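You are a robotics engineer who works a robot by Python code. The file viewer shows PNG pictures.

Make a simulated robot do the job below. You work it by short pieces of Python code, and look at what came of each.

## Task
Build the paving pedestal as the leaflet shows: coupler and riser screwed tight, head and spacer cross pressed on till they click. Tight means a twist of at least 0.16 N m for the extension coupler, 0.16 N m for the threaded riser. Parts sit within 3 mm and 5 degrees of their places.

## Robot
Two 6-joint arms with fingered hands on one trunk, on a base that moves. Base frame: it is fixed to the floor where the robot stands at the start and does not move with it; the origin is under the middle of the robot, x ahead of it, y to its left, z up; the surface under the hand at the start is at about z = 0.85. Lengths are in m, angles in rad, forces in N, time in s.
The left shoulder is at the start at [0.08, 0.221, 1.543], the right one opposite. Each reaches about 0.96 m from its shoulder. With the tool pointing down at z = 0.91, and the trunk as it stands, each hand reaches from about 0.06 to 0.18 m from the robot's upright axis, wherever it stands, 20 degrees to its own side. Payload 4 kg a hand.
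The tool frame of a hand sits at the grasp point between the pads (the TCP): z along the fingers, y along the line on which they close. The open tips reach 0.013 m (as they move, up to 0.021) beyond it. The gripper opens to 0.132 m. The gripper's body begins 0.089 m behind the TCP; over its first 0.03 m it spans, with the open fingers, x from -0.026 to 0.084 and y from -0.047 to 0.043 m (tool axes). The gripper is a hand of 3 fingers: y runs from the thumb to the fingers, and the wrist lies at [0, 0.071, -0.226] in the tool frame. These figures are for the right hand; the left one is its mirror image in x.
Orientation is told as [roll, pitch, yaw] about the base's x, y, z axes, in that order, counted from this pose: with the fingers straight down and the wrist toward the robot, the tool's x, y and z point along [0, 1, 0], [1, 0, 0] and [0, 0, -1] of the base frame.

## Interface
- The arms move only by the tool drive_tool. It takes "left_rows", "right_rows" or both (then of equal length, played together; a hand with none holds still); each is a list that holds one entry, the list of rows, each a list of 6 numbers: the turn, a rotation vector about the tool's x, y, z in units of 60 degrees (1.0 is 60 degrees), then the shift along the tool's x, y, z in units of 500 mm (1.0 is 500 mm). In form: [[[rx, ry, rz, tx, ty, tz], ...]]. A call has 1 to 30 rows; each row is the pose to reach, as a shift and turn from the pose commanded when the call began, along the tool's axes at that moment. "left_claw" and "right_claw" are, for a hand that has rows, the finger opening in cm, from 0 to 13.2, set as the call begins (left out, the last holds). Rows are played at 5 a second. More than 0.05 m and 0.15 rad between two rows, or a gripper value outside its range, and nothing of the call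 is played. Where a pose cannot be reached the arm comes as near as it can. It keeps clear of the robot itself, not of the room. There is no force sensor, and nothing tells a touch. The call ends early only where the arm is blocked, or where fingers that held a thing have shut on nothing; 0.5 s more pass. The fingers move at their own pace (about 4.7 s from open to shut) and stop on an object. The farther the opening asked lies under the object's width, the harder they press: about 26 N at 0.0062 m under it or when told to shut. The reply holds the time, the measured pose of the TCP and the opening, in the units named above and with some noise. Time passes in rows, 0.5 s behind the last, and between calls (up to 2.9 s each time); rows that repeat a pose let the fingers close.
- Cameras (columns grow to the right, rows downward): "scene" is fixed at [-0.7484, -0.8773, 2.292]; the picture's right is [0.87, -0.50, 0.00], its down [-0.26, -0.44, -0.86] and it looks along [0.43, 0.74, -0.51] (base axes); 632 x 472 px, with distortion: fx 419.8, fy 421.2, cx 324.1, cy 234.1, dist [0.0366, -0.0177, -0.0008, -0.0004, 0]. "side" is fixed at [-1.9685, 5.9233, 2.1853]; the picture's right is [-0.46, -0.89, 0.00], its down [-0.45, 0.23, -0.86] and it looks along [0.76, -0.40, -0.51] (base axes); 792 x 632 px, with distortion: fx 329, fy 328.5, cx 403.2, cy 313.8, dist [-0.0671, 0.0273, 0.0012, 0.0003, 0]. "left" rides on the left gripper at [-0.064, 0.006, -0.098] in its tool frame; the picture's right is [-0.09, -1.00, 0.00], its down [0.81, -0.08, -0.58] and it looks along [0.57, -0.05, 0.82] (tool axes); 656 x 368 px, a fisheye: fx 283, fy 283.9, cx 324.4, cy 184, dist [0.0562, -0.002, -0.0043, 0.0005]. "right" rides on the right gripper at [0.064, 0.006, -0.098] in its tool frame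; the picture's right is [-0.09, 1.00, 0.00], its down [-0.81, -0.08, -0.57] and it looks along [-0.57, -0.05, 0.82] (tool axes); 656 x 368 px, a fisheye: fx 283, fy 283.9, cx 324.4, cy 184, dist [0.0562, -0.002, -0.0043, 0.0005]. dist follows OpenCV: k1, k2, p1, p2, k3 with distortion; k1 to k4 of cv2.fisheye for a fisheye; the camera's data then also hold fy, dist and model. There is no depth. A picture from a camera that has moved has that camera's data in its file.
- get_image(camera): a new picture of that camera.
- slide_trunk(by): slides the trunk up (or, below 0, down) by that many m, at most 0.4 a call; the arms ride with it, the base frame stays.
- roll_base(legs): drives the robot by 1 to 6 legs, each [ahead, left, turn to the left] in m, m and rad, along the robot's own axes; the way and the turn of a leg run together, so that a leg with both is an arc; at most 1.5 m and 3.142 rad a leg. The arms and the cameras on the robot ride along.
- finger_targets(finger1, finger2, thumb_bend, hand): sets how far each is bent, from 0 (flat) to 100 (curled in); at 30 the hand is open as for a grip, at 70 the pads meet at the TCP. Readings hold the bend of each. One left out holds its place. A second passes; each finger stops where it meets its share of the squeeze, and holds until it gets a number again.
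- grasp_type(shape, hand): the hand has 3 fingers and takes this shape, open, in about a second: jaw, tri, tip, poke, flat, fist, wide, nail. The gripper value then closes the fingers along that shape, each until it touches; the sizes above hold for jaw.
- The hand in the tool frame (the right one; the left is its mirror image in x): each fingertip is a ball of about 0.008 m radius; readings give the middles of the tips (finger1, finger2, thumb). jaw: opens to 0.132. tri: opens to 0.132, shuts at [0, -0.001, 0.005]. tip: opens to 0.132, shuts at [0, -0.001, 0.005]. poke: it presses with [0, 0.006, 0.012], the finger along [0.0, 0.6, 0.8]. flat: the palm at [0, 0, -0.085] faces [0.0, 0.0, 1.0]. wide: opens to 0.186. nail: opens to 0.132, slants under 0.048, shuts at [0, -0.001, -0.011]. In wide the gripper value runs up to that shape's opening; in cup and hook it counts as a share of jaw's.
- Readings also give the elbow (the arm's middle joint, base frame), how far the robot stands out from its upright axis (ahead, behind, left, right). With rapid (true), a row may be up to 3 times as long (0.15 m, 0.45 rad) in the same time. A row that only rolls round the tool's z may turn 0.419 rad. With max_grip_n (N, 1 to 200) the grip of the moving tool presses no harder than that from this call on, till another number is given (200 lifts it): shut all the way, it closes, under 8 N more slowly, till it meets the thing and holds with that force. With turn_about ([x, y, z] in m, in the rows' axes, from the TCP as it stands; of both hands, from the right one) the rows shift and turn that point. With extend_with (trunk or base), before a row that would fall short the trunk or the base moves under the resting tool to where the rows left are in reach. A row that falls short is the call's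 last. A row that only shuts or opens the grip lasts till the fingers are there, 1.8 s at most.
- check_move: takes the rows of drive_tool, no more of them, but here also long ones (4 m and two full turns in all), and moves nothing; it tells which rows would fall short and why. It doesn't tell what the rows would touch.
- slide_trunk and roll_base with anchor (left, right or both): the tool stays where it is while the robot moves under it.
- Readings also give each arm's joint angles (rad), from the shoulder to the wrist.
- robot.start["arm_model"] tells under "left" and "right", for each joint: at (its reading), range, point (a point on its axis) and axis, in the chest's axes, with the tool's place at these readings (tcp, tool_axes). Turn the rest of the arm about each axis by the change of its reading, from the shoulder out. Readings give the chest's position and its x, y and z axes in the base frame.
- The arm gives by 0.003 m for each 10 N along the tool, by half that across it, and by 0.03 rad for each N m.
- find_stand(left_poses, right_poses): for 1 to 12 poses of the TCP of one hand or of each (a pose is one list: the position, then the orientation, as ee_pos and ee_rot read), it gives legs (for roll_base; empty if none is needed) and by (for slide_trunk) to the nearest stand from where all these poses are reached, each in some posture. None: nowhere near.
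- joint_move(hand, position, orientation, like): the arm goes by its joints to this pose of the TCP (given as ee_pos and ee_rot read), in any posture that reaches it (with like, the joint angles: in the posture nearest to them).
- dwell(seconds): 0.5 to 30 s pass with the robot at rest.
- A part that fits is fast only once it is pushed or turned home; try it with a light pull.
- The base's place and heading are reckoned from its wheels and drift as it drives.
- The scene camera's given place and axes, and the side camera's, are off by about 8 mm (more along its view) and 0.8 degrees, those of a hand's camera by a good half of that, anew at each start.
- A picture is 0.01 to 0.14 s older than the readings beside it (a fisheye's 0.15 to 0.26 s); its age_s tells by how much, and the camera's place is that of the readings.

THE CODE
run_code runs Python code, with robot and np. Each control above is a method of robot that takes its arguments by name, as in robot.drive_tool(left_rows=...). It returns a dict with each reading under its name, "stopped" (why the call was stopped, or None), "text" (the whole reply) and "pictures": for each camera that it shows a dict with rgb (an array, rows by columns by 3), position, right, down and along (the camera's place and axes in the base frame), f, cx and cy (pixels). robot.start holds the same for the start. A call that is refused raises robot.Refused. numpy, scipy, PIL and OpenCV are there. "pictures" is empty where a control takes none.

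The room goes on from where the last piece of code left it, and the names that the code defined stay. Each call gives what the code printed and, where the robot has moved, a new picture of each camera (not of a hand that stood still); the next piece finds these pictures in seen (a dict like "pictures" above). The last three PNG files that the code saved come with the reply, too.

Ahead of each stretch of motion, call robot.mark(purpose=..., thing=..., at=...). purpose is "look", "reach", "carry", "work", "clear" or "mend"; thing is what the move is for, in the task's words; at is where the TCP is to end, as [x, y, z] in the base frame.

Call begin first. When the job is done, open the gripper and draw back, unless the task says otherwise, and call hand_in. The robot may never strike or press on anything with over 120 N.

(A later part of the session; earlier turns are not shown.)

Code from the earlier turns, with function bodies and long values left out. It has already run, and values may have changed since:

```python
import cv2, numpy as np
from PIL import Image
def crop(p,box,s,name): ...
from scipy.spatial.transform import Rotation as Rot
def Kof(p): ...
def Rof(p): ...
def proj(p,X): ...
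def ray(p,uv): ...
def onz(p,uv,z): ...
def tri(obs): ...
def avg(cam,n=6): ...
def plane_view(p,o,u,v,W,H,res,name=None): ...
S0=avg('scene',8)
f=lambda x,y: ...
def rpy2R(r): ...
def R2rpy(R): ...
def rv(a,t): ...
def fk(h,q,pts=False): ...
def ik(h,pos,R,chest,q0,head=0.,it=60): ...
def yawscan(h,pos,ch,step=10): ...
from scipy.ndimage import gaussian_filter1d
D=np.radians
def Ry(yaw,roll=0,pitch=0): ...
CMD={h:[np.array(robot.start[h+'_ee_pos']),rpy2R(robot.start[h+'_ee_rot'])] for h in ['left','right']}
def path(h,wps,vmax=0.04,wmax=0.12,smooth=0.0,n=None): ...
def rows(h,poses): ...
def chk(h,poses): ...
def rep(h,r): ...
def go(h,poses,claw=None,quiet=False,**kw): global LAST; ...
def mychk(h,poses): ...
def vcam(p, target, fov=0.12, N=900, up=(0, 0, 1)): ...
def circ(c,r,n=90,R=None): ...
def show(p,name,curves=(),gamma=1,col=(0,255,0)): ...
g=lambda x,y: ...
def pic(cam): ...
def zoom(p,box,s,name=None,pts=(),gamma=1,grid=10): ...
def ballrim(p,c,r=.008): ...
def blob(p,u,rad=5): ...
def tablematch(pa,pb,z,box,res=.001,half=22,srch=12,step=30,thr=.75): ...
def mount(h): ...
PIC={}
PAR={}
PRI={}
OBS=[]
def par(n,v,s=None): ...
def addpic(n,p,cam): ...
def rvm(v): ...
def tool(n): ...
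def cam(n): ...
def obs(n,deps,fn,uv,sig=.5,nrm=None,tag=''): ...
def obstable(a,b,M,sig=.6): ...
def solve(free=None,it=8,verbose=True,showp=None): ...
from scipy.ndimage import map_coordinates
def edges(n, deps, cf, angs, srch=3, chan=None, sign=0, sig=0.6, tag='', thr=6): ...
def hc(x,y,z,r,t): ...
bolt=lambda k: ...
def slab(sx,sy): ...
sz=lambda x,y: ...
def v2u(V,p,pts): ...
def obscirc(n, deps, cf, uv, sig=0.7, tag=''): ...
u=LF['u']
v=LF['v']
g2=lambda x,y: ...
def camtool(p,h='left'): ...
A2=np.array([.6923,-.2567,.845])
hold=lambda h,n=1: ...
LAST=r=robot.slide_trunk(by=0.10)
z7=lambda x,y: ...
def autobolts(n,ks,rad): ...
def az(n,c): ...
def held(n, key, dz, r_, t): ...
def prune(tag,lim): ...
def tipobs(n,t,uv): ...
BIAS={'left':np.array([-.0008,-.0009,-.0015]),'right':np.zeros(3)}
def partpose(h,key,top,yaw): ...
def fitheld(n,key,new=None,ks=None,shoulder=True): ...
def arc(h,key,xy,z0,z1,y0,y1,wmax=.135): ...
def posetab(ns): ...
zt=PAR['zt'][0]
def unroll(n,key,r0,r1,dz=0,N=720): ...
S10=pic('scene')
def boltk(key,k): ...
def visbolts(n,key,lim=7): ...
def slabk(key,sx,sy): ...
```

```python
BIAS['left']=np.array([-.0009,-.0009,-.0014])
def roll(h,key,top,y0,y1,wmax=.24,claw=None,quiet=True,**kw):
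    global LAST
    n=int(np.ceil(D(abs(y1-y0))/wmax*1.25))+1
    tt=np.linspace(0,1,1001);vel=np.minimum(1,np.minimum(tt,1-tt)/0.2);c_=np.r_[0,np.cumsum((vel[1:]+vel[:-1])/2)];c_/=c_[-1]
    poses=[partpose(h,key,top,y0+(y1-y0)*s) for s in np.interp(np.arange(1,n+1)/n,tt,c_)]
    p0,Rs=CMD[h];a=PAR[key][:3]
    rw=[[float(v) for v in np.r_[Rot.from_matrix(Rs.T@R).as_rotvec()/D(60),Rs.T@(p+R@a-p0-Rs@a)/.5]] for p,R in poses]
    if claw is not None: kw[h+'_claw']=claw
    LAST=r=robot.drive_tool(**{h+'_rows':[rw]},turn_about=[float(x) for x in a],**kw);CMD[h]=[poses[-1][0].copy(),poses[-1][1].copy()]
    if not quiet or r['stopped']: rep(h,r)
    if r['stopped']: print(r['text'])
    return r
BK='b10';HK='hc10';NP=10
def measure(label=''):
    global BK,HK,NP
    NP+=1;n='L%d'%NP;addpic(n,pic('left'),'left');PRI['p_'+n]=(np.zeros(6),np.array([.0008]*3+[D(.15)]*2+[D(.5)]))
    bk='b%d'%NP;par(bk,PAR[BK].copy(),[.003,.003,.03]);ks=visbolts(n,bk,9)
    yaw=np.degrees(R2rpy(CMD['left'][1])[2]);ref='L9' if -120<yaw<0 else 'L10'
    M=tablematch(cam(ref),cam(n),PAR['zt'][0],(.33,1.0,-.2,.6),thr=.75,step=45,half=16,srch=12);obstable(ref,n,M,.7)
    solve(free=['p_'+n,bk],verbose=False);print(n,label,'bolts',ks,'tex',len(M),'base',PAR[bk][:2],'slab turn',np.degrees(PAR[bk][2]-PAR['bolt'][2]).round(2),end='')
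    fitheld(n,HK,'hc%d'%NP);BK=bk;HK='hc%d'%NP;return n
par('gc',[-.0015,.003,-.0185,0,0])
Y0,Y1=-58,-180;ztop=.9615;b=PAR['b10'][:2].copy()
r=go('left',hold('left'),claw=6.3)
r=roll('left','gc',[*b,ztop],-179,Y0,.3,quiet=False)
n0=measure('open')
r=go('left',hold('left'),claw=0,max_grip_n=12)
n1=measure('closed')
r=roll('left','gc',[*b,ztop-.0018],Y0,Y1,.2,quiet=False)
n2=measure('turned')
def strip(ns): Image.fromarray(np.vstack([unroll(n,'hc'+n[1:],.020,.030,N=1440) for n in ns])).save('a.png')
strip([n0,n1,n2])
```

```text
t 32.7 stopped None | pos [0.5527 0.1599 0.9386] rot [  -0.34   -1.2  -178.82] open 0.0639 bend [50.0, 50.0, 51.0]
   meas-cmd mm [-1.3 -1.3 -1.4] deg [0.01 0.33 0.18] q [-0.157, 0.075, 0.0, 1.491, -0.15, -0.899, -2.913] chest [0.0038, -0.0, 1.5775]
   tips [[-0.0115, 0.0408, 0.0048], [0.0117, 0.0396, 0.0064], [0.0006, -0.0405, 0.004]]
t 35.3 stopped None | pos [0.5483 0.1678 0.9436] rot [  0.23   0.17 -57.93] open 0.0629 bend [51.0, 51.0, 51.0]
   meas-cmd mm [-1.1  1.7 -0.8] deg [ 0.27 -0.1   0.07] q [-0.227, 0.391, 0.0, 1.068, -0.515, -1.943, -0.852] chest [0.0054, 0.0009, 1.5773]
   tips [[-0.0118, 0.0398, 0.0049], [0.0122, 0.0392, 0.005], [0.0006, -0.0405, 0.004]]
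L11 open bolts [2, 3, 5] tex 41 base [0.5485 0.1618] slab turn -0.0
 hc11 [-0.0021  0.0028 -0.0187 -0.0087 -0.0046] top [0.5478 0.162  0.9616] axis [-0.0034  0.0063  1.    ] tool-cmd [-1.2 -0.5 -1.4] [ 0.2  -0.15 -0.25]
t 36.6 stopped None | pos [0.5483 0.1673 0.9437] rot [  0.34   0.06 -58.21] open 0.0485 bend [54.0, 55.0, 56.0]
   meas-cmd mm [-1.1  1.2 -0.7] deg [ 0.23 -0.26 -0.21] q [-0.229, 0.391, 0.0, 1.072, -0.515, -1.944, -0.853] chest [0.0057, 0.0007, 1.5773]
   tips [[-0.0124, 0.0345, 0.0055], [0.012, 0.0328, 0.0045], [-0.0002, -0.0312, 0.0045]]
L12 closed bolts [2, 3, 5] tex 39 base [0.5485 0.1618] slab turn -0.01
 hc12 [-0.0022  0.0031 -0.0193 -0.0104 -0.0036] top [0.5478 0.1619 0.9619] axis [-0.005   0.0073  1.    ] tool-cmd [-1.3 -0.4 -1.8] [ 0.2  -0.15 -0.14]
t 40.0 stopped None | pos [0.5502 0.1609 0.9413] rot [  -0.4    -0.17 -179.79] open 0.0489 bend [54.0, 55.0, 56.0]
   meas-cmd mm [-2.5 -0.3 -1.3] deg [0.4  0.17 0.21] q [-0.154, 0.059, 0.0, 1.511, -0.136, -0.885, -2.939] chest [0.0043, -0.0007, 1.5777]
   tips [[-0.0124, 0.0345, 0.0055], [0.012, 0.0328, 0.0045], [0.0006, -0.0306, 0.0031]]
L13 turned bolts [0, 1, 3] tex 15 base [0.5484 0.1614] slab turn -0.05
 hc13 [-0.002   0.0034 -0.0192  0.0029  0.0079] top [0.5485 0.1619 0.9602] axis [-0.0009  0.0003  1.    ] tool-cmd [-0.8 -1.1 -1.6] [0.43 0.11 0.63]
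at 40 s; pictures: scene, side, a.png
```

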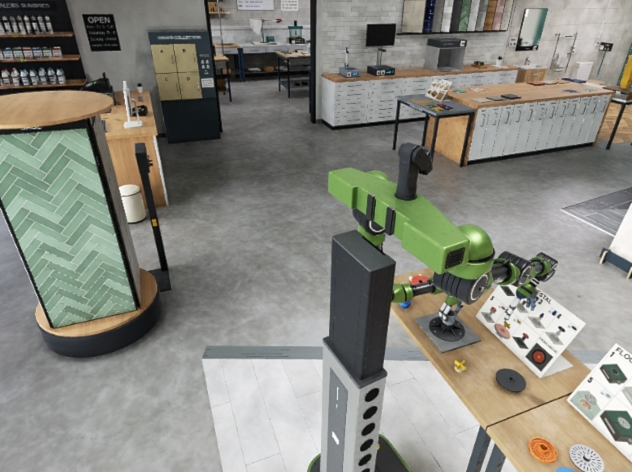

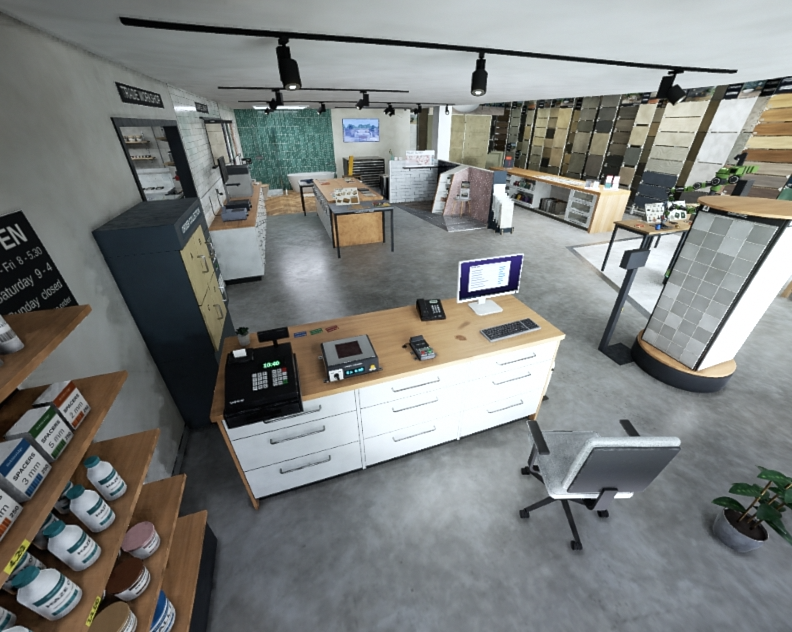

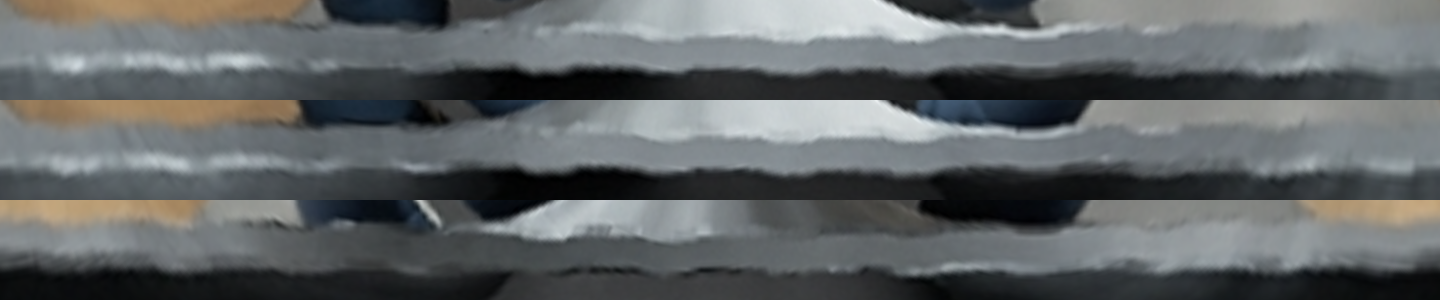

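```python
def topz(): return held('L%d'%NP,HK,0,0,np.zeros(1))[0][2]
def curyaw(h='left'):
    y=np.degrees(R2rpy(CMD[h][1])[2]);return y-360 if (h=='left' and y>100) else y
def regrip(key,z,op=6.3,grip=12,y0=None):
    go('left',hold('left'),claw=op,quiet=True)
    roll('left',key,[*b,z],curyaw(),Y0 if y0 is None else y0,.3)
    go('left',hold('left'),claw=0,max_grip_n=grip,quiet=True)
b=np.array([.5485,.1617])
for i in range(3):
    z0=topz();regrip('gc',z0)
    r=roll('left','gc',[*b,z0-.0016],Y0,Y1,.2)
    n=measure();dz=z0-topz();print('advance',dz,r['left_opening'],np.degrees(r['left_ee_rot']))
    if dz<.0009 or abs(PAR[BK][2]-PAR['bolt'][2])>D(.7) or r['stopped']: break
zoom(PIC[n],(100,0,560,300),3.4,'a.png',gamma=.7);
```

```text
L14  bolts [0, 1, 3] tex 12 base [0.5484 0.1615] slab turn -0.08
 hc14 [-0.0025  0.0032 -0.0196  0.0024  0.0051] top [0.5484 0.162  0.9588] axis [-0.0016  0.0018  1.    ] tool-cmd [-0.8 -1.5 -2.2] [0.18 0.05 1.05]
advance 0.0013608207512453285 0.0484 [  -0.1719    0.     -179.7942]
L15  bolts [0, 1, 3] tex 13 base [0.5485 0.1617] slab turn -0.03
 hc15 [-0.0022  0.0032 -0.0193  0.004   0.0072] top [0.5485 0.1623 0.9578] axis [0.0007 0.0031 1.    ] tool-cmd [-0.8 -0.9 -1.6] [0.23 0.27 1.1 ]
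advance 0.0009932788057703812 0.049 [  -0.2292   -0.2292 -179.9087]
L16  bolts [0, 1, 3] tex 12 base [0.5485 0.1619] slab turn -0.02
 hc16 [-0.0023  0.0033 -0.0191  0.0048  0.0079] top [0.5484 0.1626 0.956 ] axis [-0.0026  0.0036  1.    ] tool-cmd [-0.8 -0.7 -2.3] [0.24 0.13 0.49]
advance 0.0018671025493649518 0.0488 [  -0.1146    0.     -179.966 ]
at 66 s; pictures: scene, left, side, a.png
```

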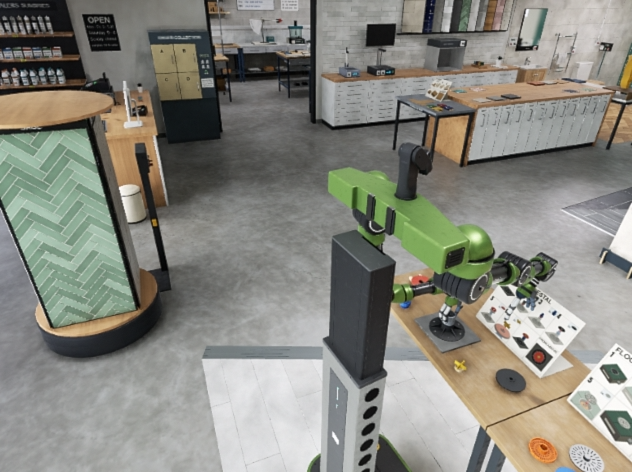

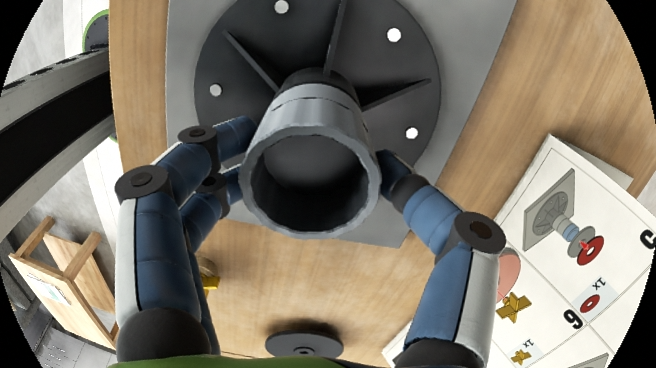

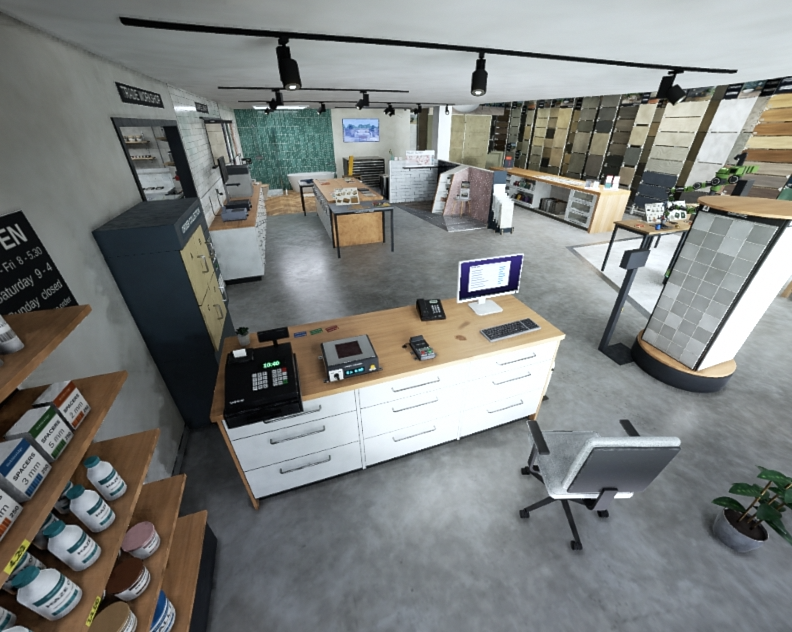

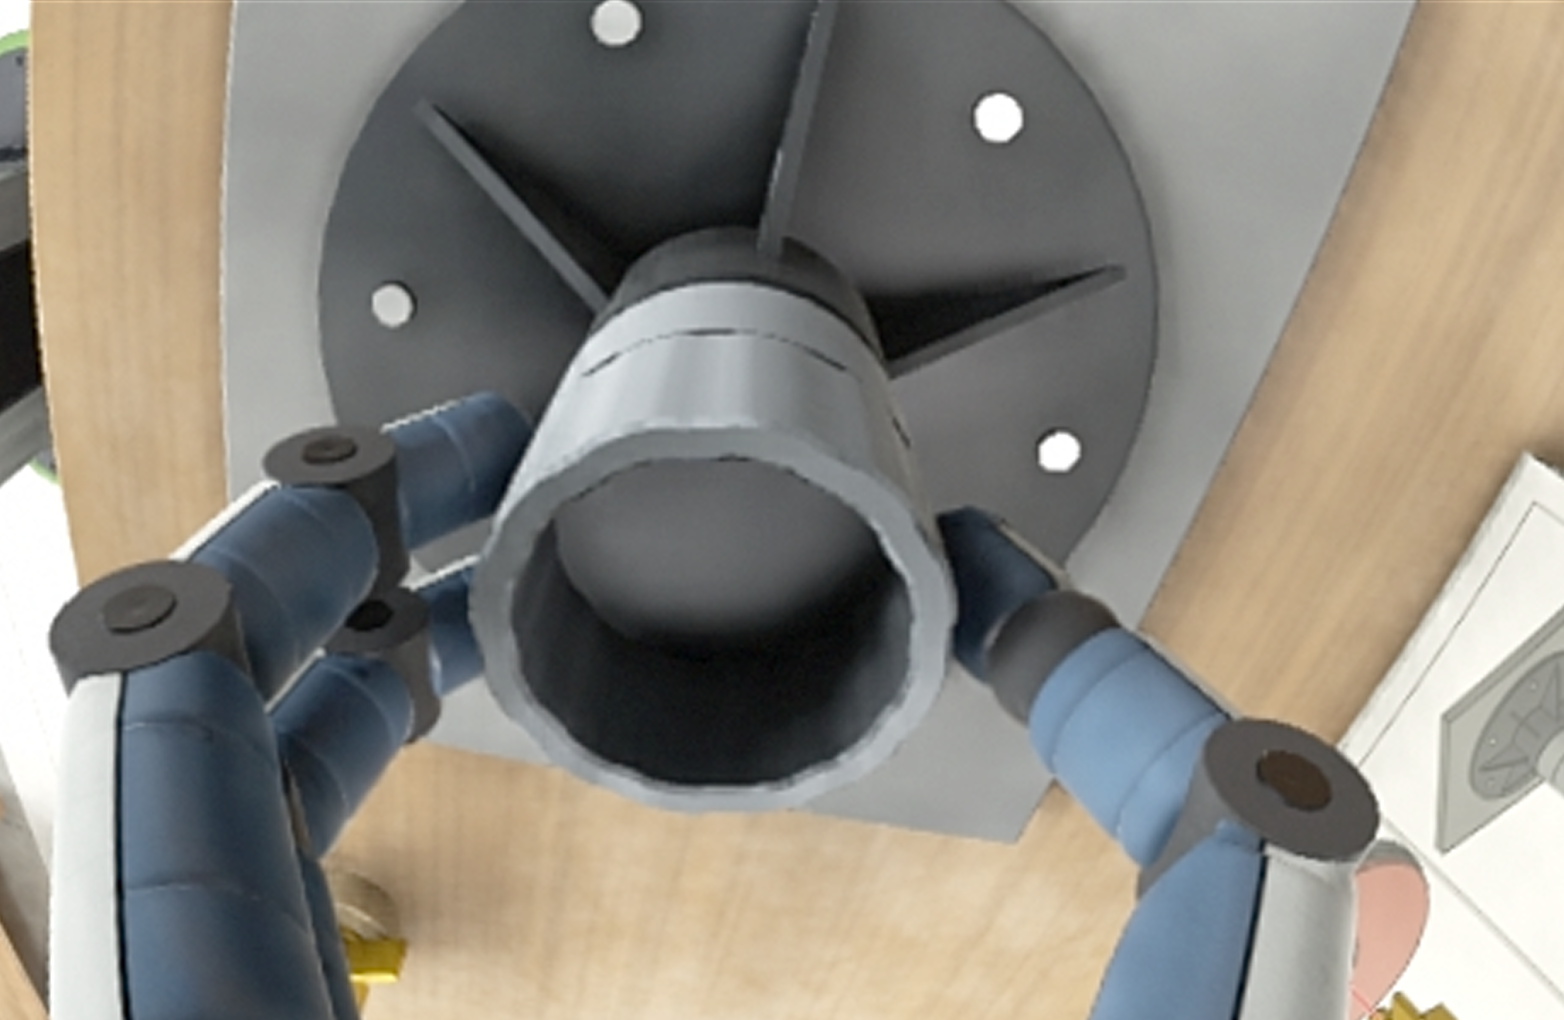

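```python
def rimphase(n,full=False):
    key='hc'+n[1:];im=unroll(n,key,.020,.026,N=720).astype(float).mean(2);gr=-gaussian_filter1d(im,4,axis=0,order=1);k=gr[15:85].argmax(0).astype(float)
    k-=gaussian_filter1d(k,30,mode='wrap');k=np.clip(k,-7,7);F=np.fft.rfft(k)/360
    if full: print(n,np.abs(F[8:20]).round(1))
    return round(float(np.degrees(-np.angle(F[12]))/12),1)
for n in ['L9','L10','L11','L12','L13','L14','L15','L16']: print(rimphase(n,True))
def seg(key,y1,zcmd,w=.2,ph=True,**kw):
    r=roll('left',key,[*b,zcmd],curyaw(),y1,w,**kw);n=measure()
    print('   top',round(topz(),4),'phase',rimphase(n) if ph else '','open',r['left_opening'],'yaw lag read',round((np.degrees(r['left_ee_rot'][2])-y1+180)%360-180,2),r['left_fingertips'])
    return n
def bad(p0,n): return abs((rimphase(n)-p0+15)%30-15)>4 or abs(PAR[BK][2]-PAR['bolt'][2])>D(.7) or LAST['stopped']
z0=topz();regrip('gc',z0);n=measure('closed');p0=rimphase(n);print(p0)
n=seg('gc',Y1,z0-.0016)
if not bad(p0,n):
    z0=topz();regrip('gc',z0);n=measure('closed');p0=rimphase(n);print(p0)
    n=seg('gc',-128,z0-.001)
    if not bad(p0,n): n=seg('gc',Y1,z0-.0016)
zoom(PIC[n],(100,0,560,300),3.4,'a.png',gamma=.7);
```

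```text
L9 [0.7 1.  0.3 0.1 3.5 0.4 0.5 0.2 0.  0.5 0.4 0.3]
-11.7
L10 [1.1 0.8 0.5 1.1 2.7 0.2 0.6 0.5 0.8 0.5 0.7 0.7]
-11.7
L11 [0.3 0.3 0.7 0.6 3.6 0.7 0.2 0.3 0.6 0.2 0.4 0.5]
-12.1
L12 [0.5 0.4 0.4 1.  4.4 0.4 0.5 0.5 0.  0.6 0.2 0.3]
-12.1
L13 [0.9 1.2 0.3 1.4 3.  0.3 0.5 0.2 1.  0.6 0.7 0.3]
-11.1
L14 [1.  0.4 1.  1.2 2.6 0.8 0.4 0.4 0.6 0.7 0.7 1. ]
-9.4
L15 [1.3 1.2 0.9 0.9 3.2 1.3 0.6 1.3 1.1 0.2 0.3 0.4]
-7.4
L16 [1.2 0.6 0.5 0.3 3.2 0.3 0.4 0.8 0.2 0.2 0.9 0.7]
-5.6
L17 closed bolts [2, 3, 5] tex 39 base [0.5485 0.1619] slab turn 0.04
 hc17 [-0.0015  0.0028 -0.0193 -0.0101 -0.0038] top [0.5479 0.162  0.9563] axis [-0.004   0.0053  1.    ] tool-cmd [-1.4 -0.7 -1.8] [ 0.3  -0.11 -0.03]
-4.4
L18  bolts [0, 1, 3] tex 13 base [0.5485 0.1615] slab turn 0.04
 hc18 [-0.0017  0.0031 -0.0192 -0.0012  0.0038] top [0.5485 0.1618 0.9548] axis [ 0.0014 -0.0005  1.    ] tool-cmd [-0.8 -0.9 -1.7] [0.25 0.02 0.25]
   top 0.9548 phase -5.0 open 0.0493 yaw lag read -0.02 [[-0.0125, 0.0344, 0.0047], [0.0116, 0.0328, 0.0051], [0.0002, -0.0324, 0.0034]]
L19 closed bolts [2, 3, 5] tex 36 base [0.5485 0.1619] slab turn -0.03
 hc19 [-0.0021  0.0021 -0.0189 -0.0097 -0.0028] top [0.548  0.1619 0.955 ] axis [-0.002   0.0039  1.    ] tool-cmd [-0.4 -1.  -1.5] [ 0.33  0.04 -0.1 ]
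-1.9
L20  bolts [1, 2, 3, 4] tex 2 base [0.5485 0.162 ] slab turn -0.14
 hc20 [-0.0023  0.0027 -0.0191  0.0005  0.0016] top [0.5479 0.1624 0.9542] axis [-0.0025  0.0011  1.    ] tool-cmd [-1.  -0.9 -1.5] [-0.03 -0.05  1.66]
   top 0.9542 phase -3.1 open 0.0484 yaw lag read 0.06 [[-0.0116, 0.0336, 0.0045], [0.012, 0.0336, 0.0057], [-0.0005, -0.0313, 0.0045]]
L21  bolts [0, 1, 3] tex 13 base [0.5485 0.1614] slab turn 0.01
 hc21 [-0.0021  0.0031 -0.0187  0.0025  0.0032] top [0.5486 0.1617 0.9533] axis [ 0.0018 -0.0004  1.    ] tool-cmd [-0.8 -1.4 -1.5] [0.2  0.25 0.71]
   top 0.9533 phase -2.7 open 0.0484 yaw lag read 0.15 [[-0.0127, 0.0343, 0.005], [0.012, 0.0336, 0.0057], [-0.0005, -0.0313, 0.0045]]
at 83 s; pictures: scene, side, a.png
```

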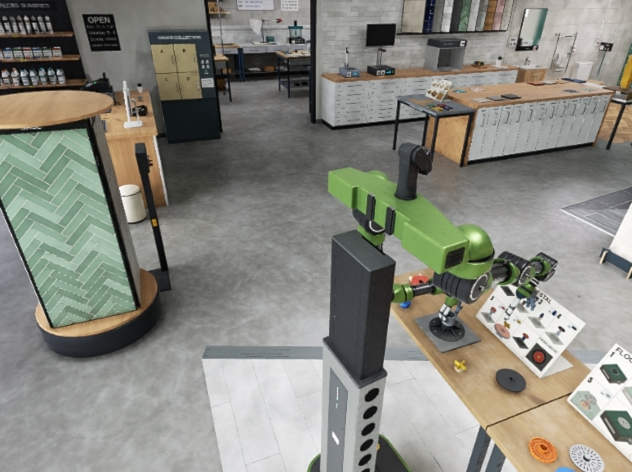

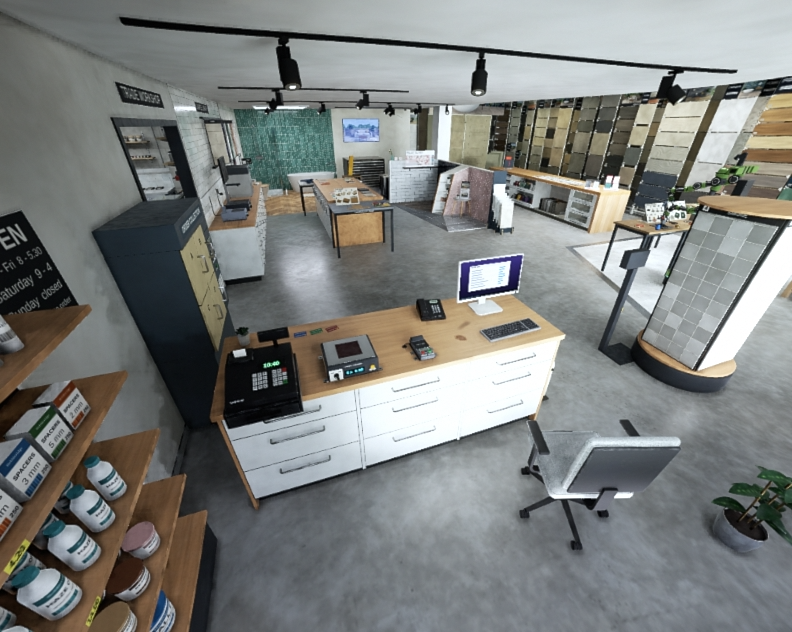

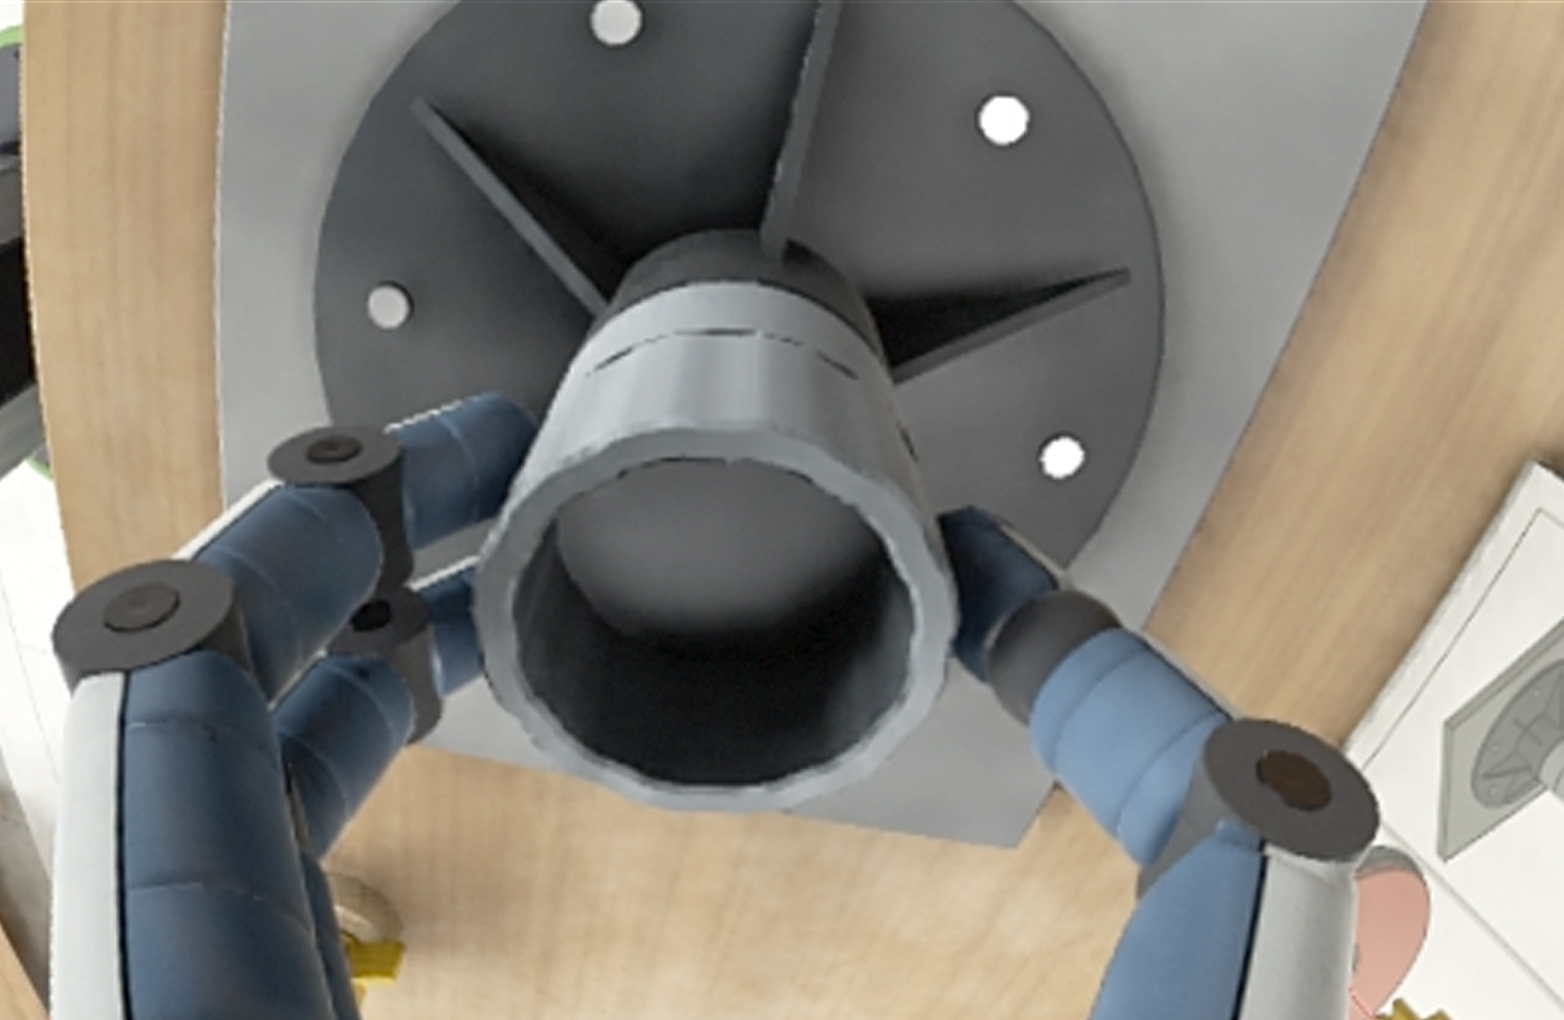

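```python
stop=False
for i in range(2):
    z0=topz();regrip('gc',z0);n=measure('closed');p0=rimphase(n);print(p0)
    for y1,dz in [(-100,.0006),(-140,.0011),(Y1,.0016)]:
        n=seg('gc',y1,z0-dz)
        lag=(np.degrees(LAST['left_ee_rot'][2])-y1+180)%360-180
        if bad(p0,n) or lag>.6: stop=True;break
    if stop:break
print(stop,curyaw())
zoom(PIC[n],(100,0,560,300),3.4,'a.png',gamma=.7);
```

```text
L22 closed bolts [2, 3, 5] tex 25 base [0.5485 0.1619] slab turn -0.0
 hc22 [-0.0025  0.0031 -0.0196 -0.0026  0.0013] top [0.5479 0.1619 0.9536] axis [-0.0021  0.0016  1.    ] tool-cmd [-0.7 -0.1 -2.3] [-0.    0.02 -0.04]
-1.3
L23  bolts [1, 2, 4] tex 13 base [0.5482 0.1617] slab turn 0.15
 hc23 [-0.0026  0.003  -0.0196 -0.0033  0.0063] top [0.5476 0.1619 0.9534] axis [-0.0026  0.0023  1.    ] tool-cmd [-0.8 -0.8 -1.9] [0.11 0.18 1.24]
   top 0.9534 phase -1.5 open 0.0493 yaw lag read 0.08 [[-0.0112, 0.0352, 0.005], [0.0127, 0.034, 0.0054], [-0.0006, -0.0307, 0.0047]]
L24  bolts [1, 2, 3, 4] tex 5 base [0.5481 0.1615] slab turn -0.26
 hc24 [-0.0028  0.0033 -0.02    0.0033  0.0103] top [0.5475 0.1622 0.953 ] axis [-0.007   0.0053  1.    ] tool-cmd [-0.9 -1.1 -2.1] [0.02 0.13 1.18]
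   top 0.953 phase -0.8 open 0.0492 yaw lag read 0.2 [[-0.0112, 0.0352, 0.005], [0.0127, 0.034, 0.0054], [-0.0006, -0.0307, 0.0047]]
L25  bolts [0, 1, 3] tex 13 base [0.5485 0.1616] slab turn -0.02
 hc25 [-0.0023  0.0034 -0.0195  0.0015  0.0058] top [0.5486 0.1622 0.9522] axis [0.0012 0.002  1.    ] tool-cmd [-0.5 -1.  -1.9] [0.21 0.16 0.89]
   top 0.9522 phase -1.2 open 0.0492 yaw lag read 0.21 [[-0.0112, 0.0352, 0.005], [0.0127, 0.034, 0.0054], [-0.0006, -0.0307, 0.0047]]
L26 closed bolts [2, 3, 5] tex 38 base [0.5485 0.1614] slab turn 0.08
 hc26 [-0.0022  0.0025 -0.0198 -0.0104 -0.0019] top [0.5477 0.1614 0.9523] axis [-0.0043  0.0028  1.    ] tool-cmd [-0.8 -1.2 -2.5] [ 0.4  -0.02 -0.06]
0.3
L27  bolts [1, 2, 4] tex 13 base [0.5479 0.162 ] slab turn 0.66
 hc27 [-0.0023  0.003  -0.0196 -0.0027  0.0072] top [0.5479 0.1619 0.9525] axis [-0.0023  0.0023  1.    ] tool-cmd [-0.9 -0.7 -1.5] [0.08 0.25 1.41]
   top 0.9525 phase 0.3 open 0.0498 yaw lag read 0.13 [[-0.0116, 0.0352, 0.0039], [0.0117, 0.0332, 0.0049], [0.0002, -0.0315, 0.0025]]
L28  bolts [1, 2, 3, 4] tex 4 base [0.5483 0.1621] slab turn -0.29
 hc28 [-0.0023  0.0032 -0.0195  0.0002  0.0093] top [0.5479 0.1624 0.9515] axis [-0.0032  0.0005  1.    ] tool-cmd [-0.9 -0.5 -2. ] [0.37 0.17 0.49]
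   top 0.9515 phase -0.2 open 0.0501 yaw lag read 0.2 [[-0.0119, 0.0343, 0.0045], [0.0117, 0.0332, 0.0049], [0.0002, -0.0315, 0.0025]]
L29  bolts [0, 1, 3] tex 13 base [0.5485 0.162 ] slab turn -0.11
 hc29 [-0.0043  0.0038 -0.0197  0.0061  0.0044] top [0.5484 0.1627 0.9513] axis [-0.0072  0.0045  1.    ] tool-cmd [-0.  -2.6 -1.9] [-0.02 -0.06  1.6 ]
   top 0.9513 phase -8.8 open 0.0497 yaw lag read 0.78 [[-0.0117, 0.0359, 0.0053], [0.0125, 0.0316, 0.005], [0.0003, -0.03, 0.0028]]
True -179.99999999999997
at 103 s; pictures: scene, side, a.png
```

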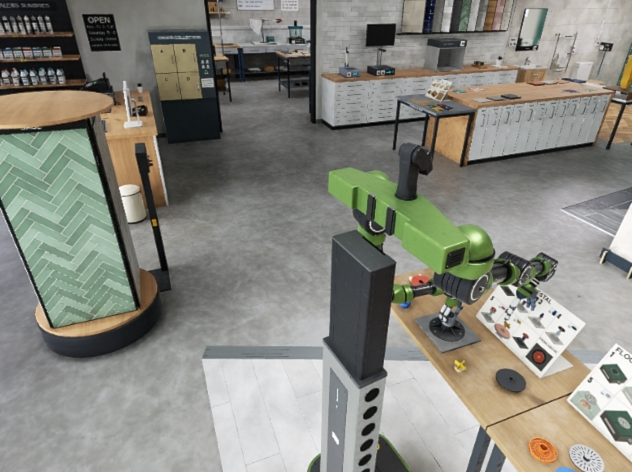

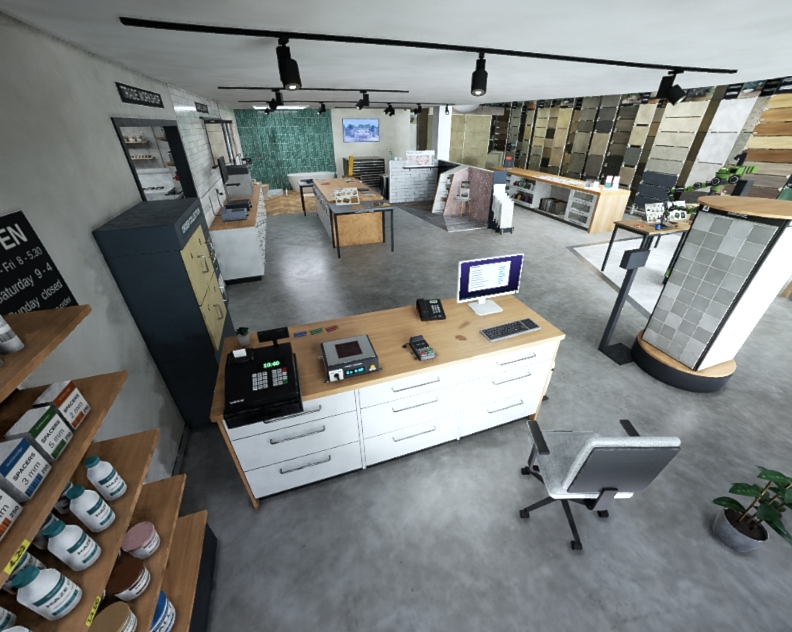

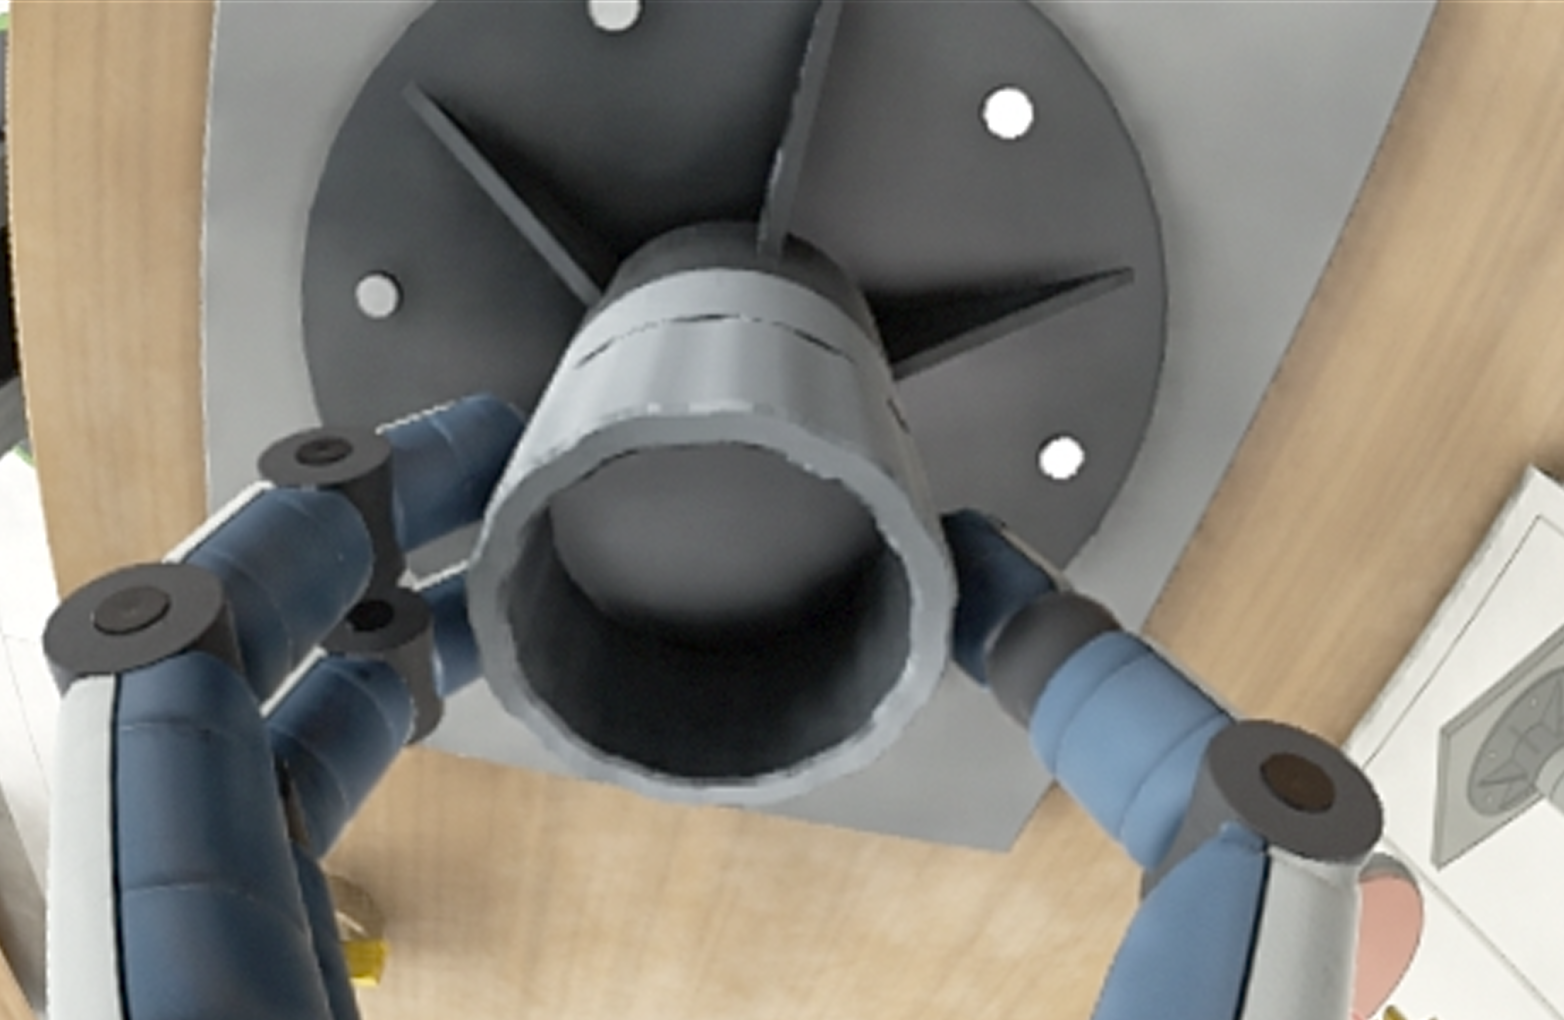

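```python
z0=topz();regrip('gc',z0,grip=17,y0=-150);n=measure('closed');p0=rimphase(n);print(p0,np.degrees(LAST['left_ee_rot']))
n=seg('gc',-172,z0-.0004,w=.1)
zoom(PIC[n],(100,0,560,300),3.4,'a.png',gamma=.7);
```

```text
L30 closed bolts [1, 3] tex 10 base [0.5486 0.1612] slab turn 0.04
 hc30 [-0.0017  0.0038 -0.0186 -0.008   0.0068] top [0.5484 0.1618 0.9512] axis [0.0013 0.0044 1.    ] tool-cmd [-0.2 -0.5 -1.6] [ 0.31 -0.13  0.  ]
-9.8 [  -0.1719    0.1146 -149.9431]
L31  bolts [0, 1, 3] tex 7 base [0.5482 0.1622] slab turn -0.21
 hc31 [-0.0035  0.0041 -0.0189  0.0045  0.0023] top [0.548  0.1629 0.9514] axis [-0.0053  0.0023  1.    ] tool-cmd [ 0.1 -1.4 -1.3] [-0.05 -0.02  2.12]
   top 0.9514 phase 0.7 open 0.048 yaw lag read 1.66 [[-0.0121, 0.0349, 0.0057], [0.0112, 0.0333, 0.0043], [-0.0004, -0.0297, 0.0031]]
at 109 s; pictures: scene, left, side, a.png
```

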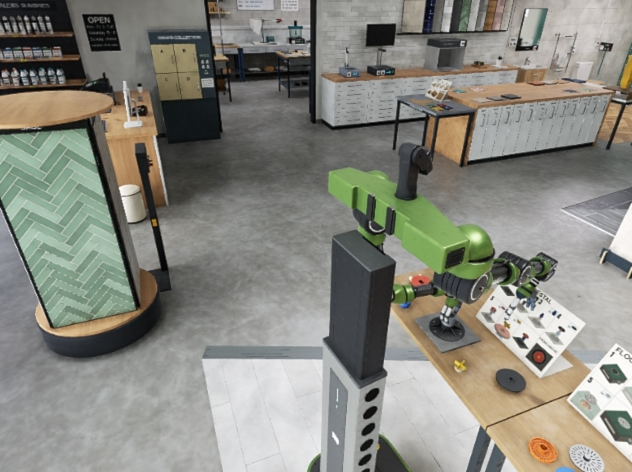

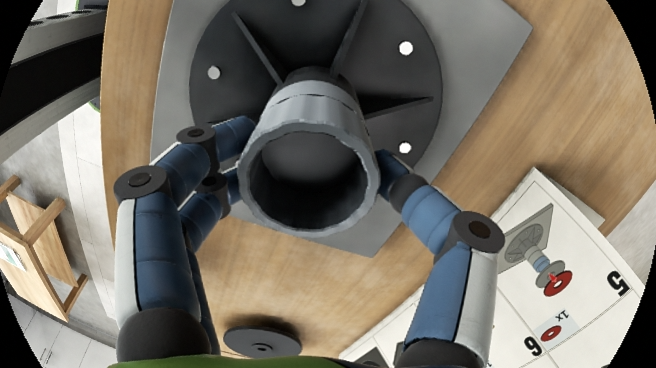

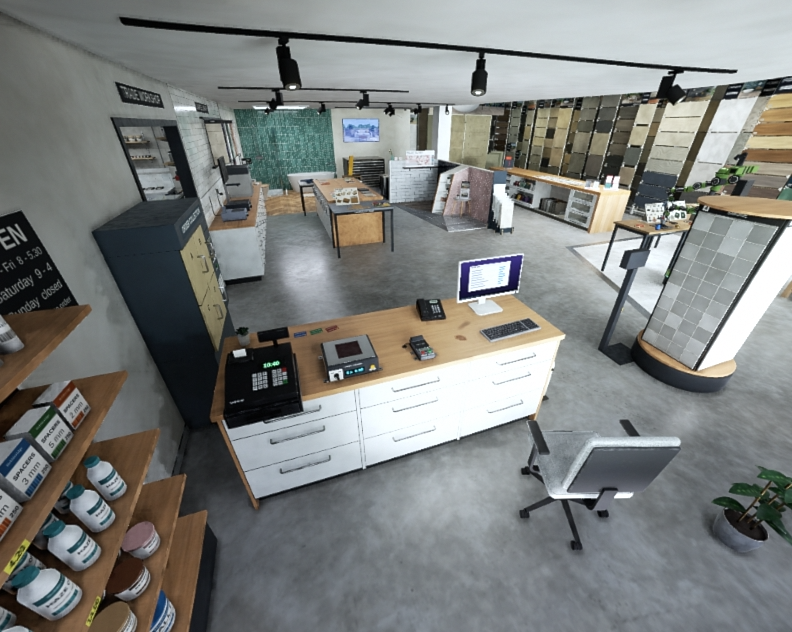

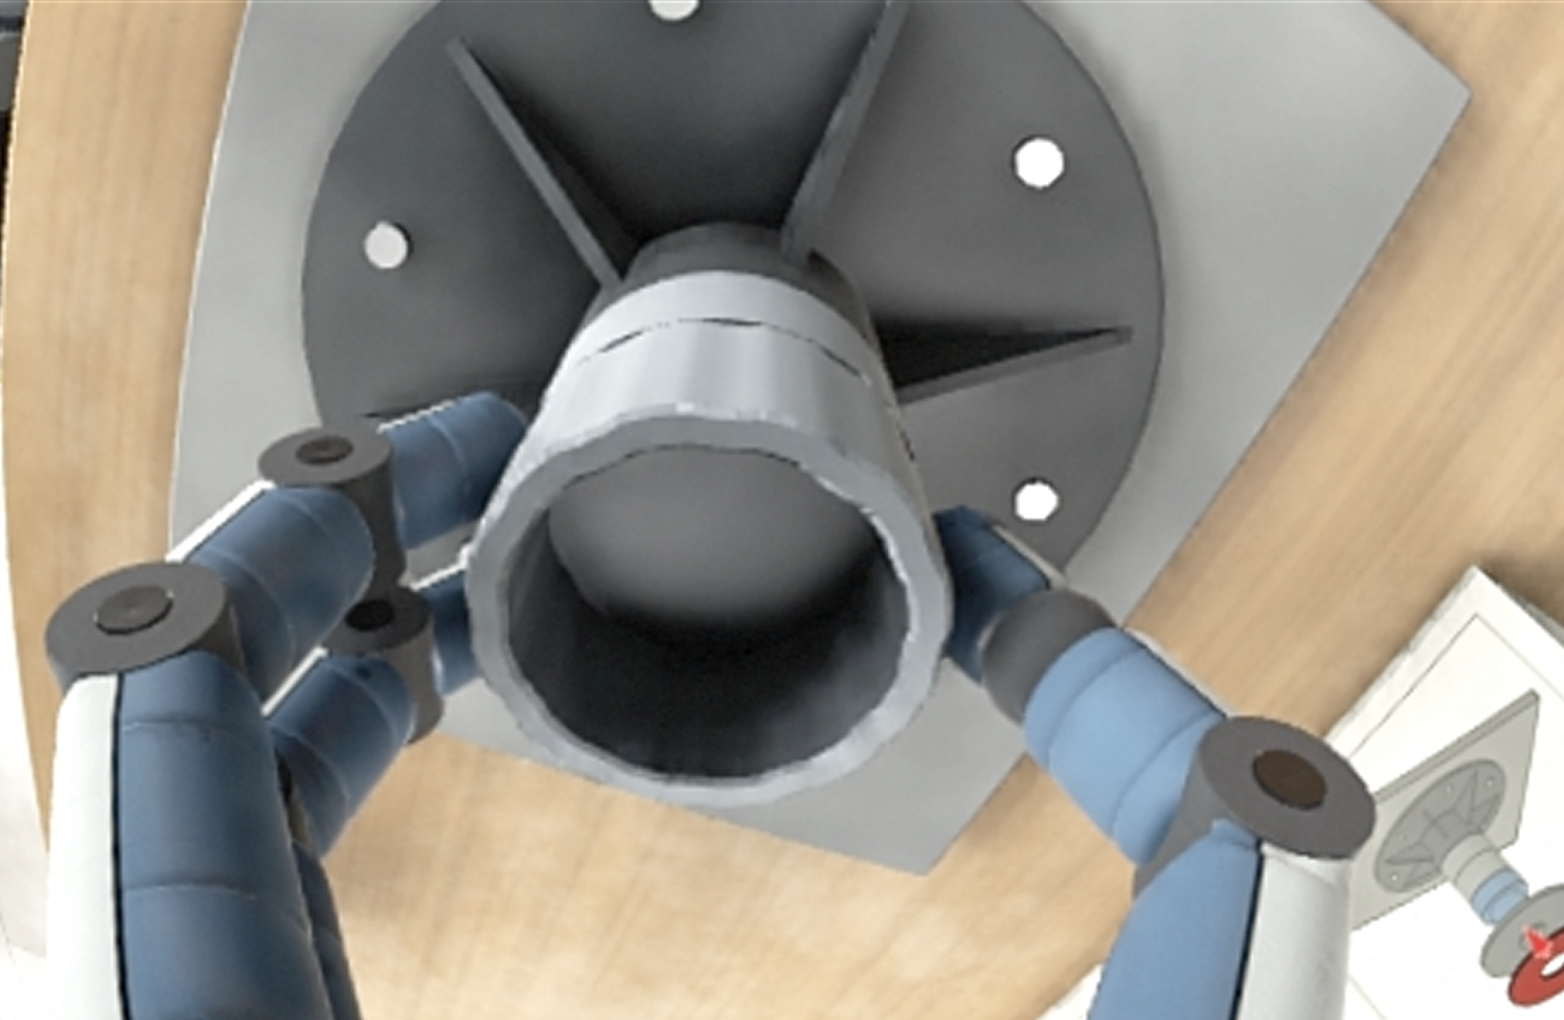

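```python
ZC=.9513
def droppic(n):
    OBS[:]=[o for o in OBS if n not in o['pics']];OLD[n]=cam(n);PIC.pop(n);PAR.pop('p_'+n);PRI.pop('p_'+n,None)
OLD={}
for i in range(11,32):
    droppic('L%d'%i)
    for k in ('hc%d'%i,'b%d'%i): PAR.pop(k);PRI.pop(k,None)
BK='b10'
par('rxy',[.486,.402]);par('rd',[.073,.0198,.037,.028,.017,.0215],[.01,.003,.01,.003,.005,.001]) # top h, post r, collar top h, collar r, collar bottom h, spigot r
Z=lambda k:PAR['zt'][0]+PAR['rd'][k]
OBS[:]=[o for o in OBS if 'riser' not in o['deps']];PAR.pop('riser')
obs('L1',['rxy','rd','zt'],lambda:np.r_[PAR['rxy'],Z(0)],np.array(g(478,167)),1.)
obs('L7',['rxy','rd','zt'],lambda:np.r_[PAR['rxy'],Z(0)],np.array([588.5,176.5]),1.)
solve(free=['rxy','rd'])
bl=[1,0,-1]
for k in range(3):
    for n in ['L1','L7','L9']:
        a_=az(n,PAR['rxy']);s=4 if k==0 else 2
        edges(n,['rxy','rd','zt'],lambda t:hc(*PAR['rxy'],Z(0),PAR['rd'][1],t),a_+np.arange(110,251,10),s,bl,1,tag='rtop')
        edges(n,['rxy','rd','zt'],lambda t:hc(*PAR['rxy'],Z(2),PAR['rd'][3],t),a_+np.r_[85:115:6,-85:-115:-6],s,bl,1,tag='rcol')
        if n=='L1': edges(n,['rxy','rd','zt'],lambda t:hc(*PAR['rxy'],Z(4),PAR['rd'][3],t),a_+np.arange(-60,61,10),s,bl,1,tag='rcolb')
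        else:
            edges(n,['rxy','rd','zt'],lambda t:hc(*PAR['rxy'],PAR['zt'][0],PAR['rd'][5],t),a_+np.arange(-60,61,15),s,bl,1,tag='rbot')
    solve(free=['rxy','rd'],verbose=k==2)
rd=PAR['rd'];rxy=PAR['rxy'];zt=PAR['zt'][0]
rc=lambda:[circ([*PAR['rxy'],Z(0)],rd[1]),circ([*PAR['rxy'],Z(2)],rd[3]),circ([*PAR['rxy'],Z(2)],rd[1]),circ([*PAR['rxy'],Z(4)],rd[3]),circ([*PAR['rxy'],zt],rd[5])]
Image.fromarray(np.hstack([show(vcam(cam(n),[*rxy,.885],.11,600),None,rc()) for n in ['L1','L7','L9']])).save('a.png')
print(yawscan('left',[*rxy,.882],np.array(LAST['chest position']),5))
for z in [1.01,.98,.965]:print(yawscan('left',[*b,z],np.array(LAST['chest position']),5))
```

```text
rxy [0.4857 0.4043] +- [0.7 0.9]
rd [0.0728 0.0198 0.037  0.028  0.017  0.0215] +- [ 1.  3. 10.  3.  5.  1.]
rms []
rxy [0.4852 0.4043] +- [0.1 0.2]
rd [0.0724 0.0193 0.0365 0.0289 0.02   0.0209] +- [0.3 0.3 0.6 0.2 1.4 0.3]
rms []
.....|.....#############|##################|##################|##################|###.
....#|##################|###...............|............######|###############...|....
....#|##################|####..............|..........########|###############...|....
....#|##################|######............|.........#########|###############...|....
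at 109 s; pictures: a.png
```

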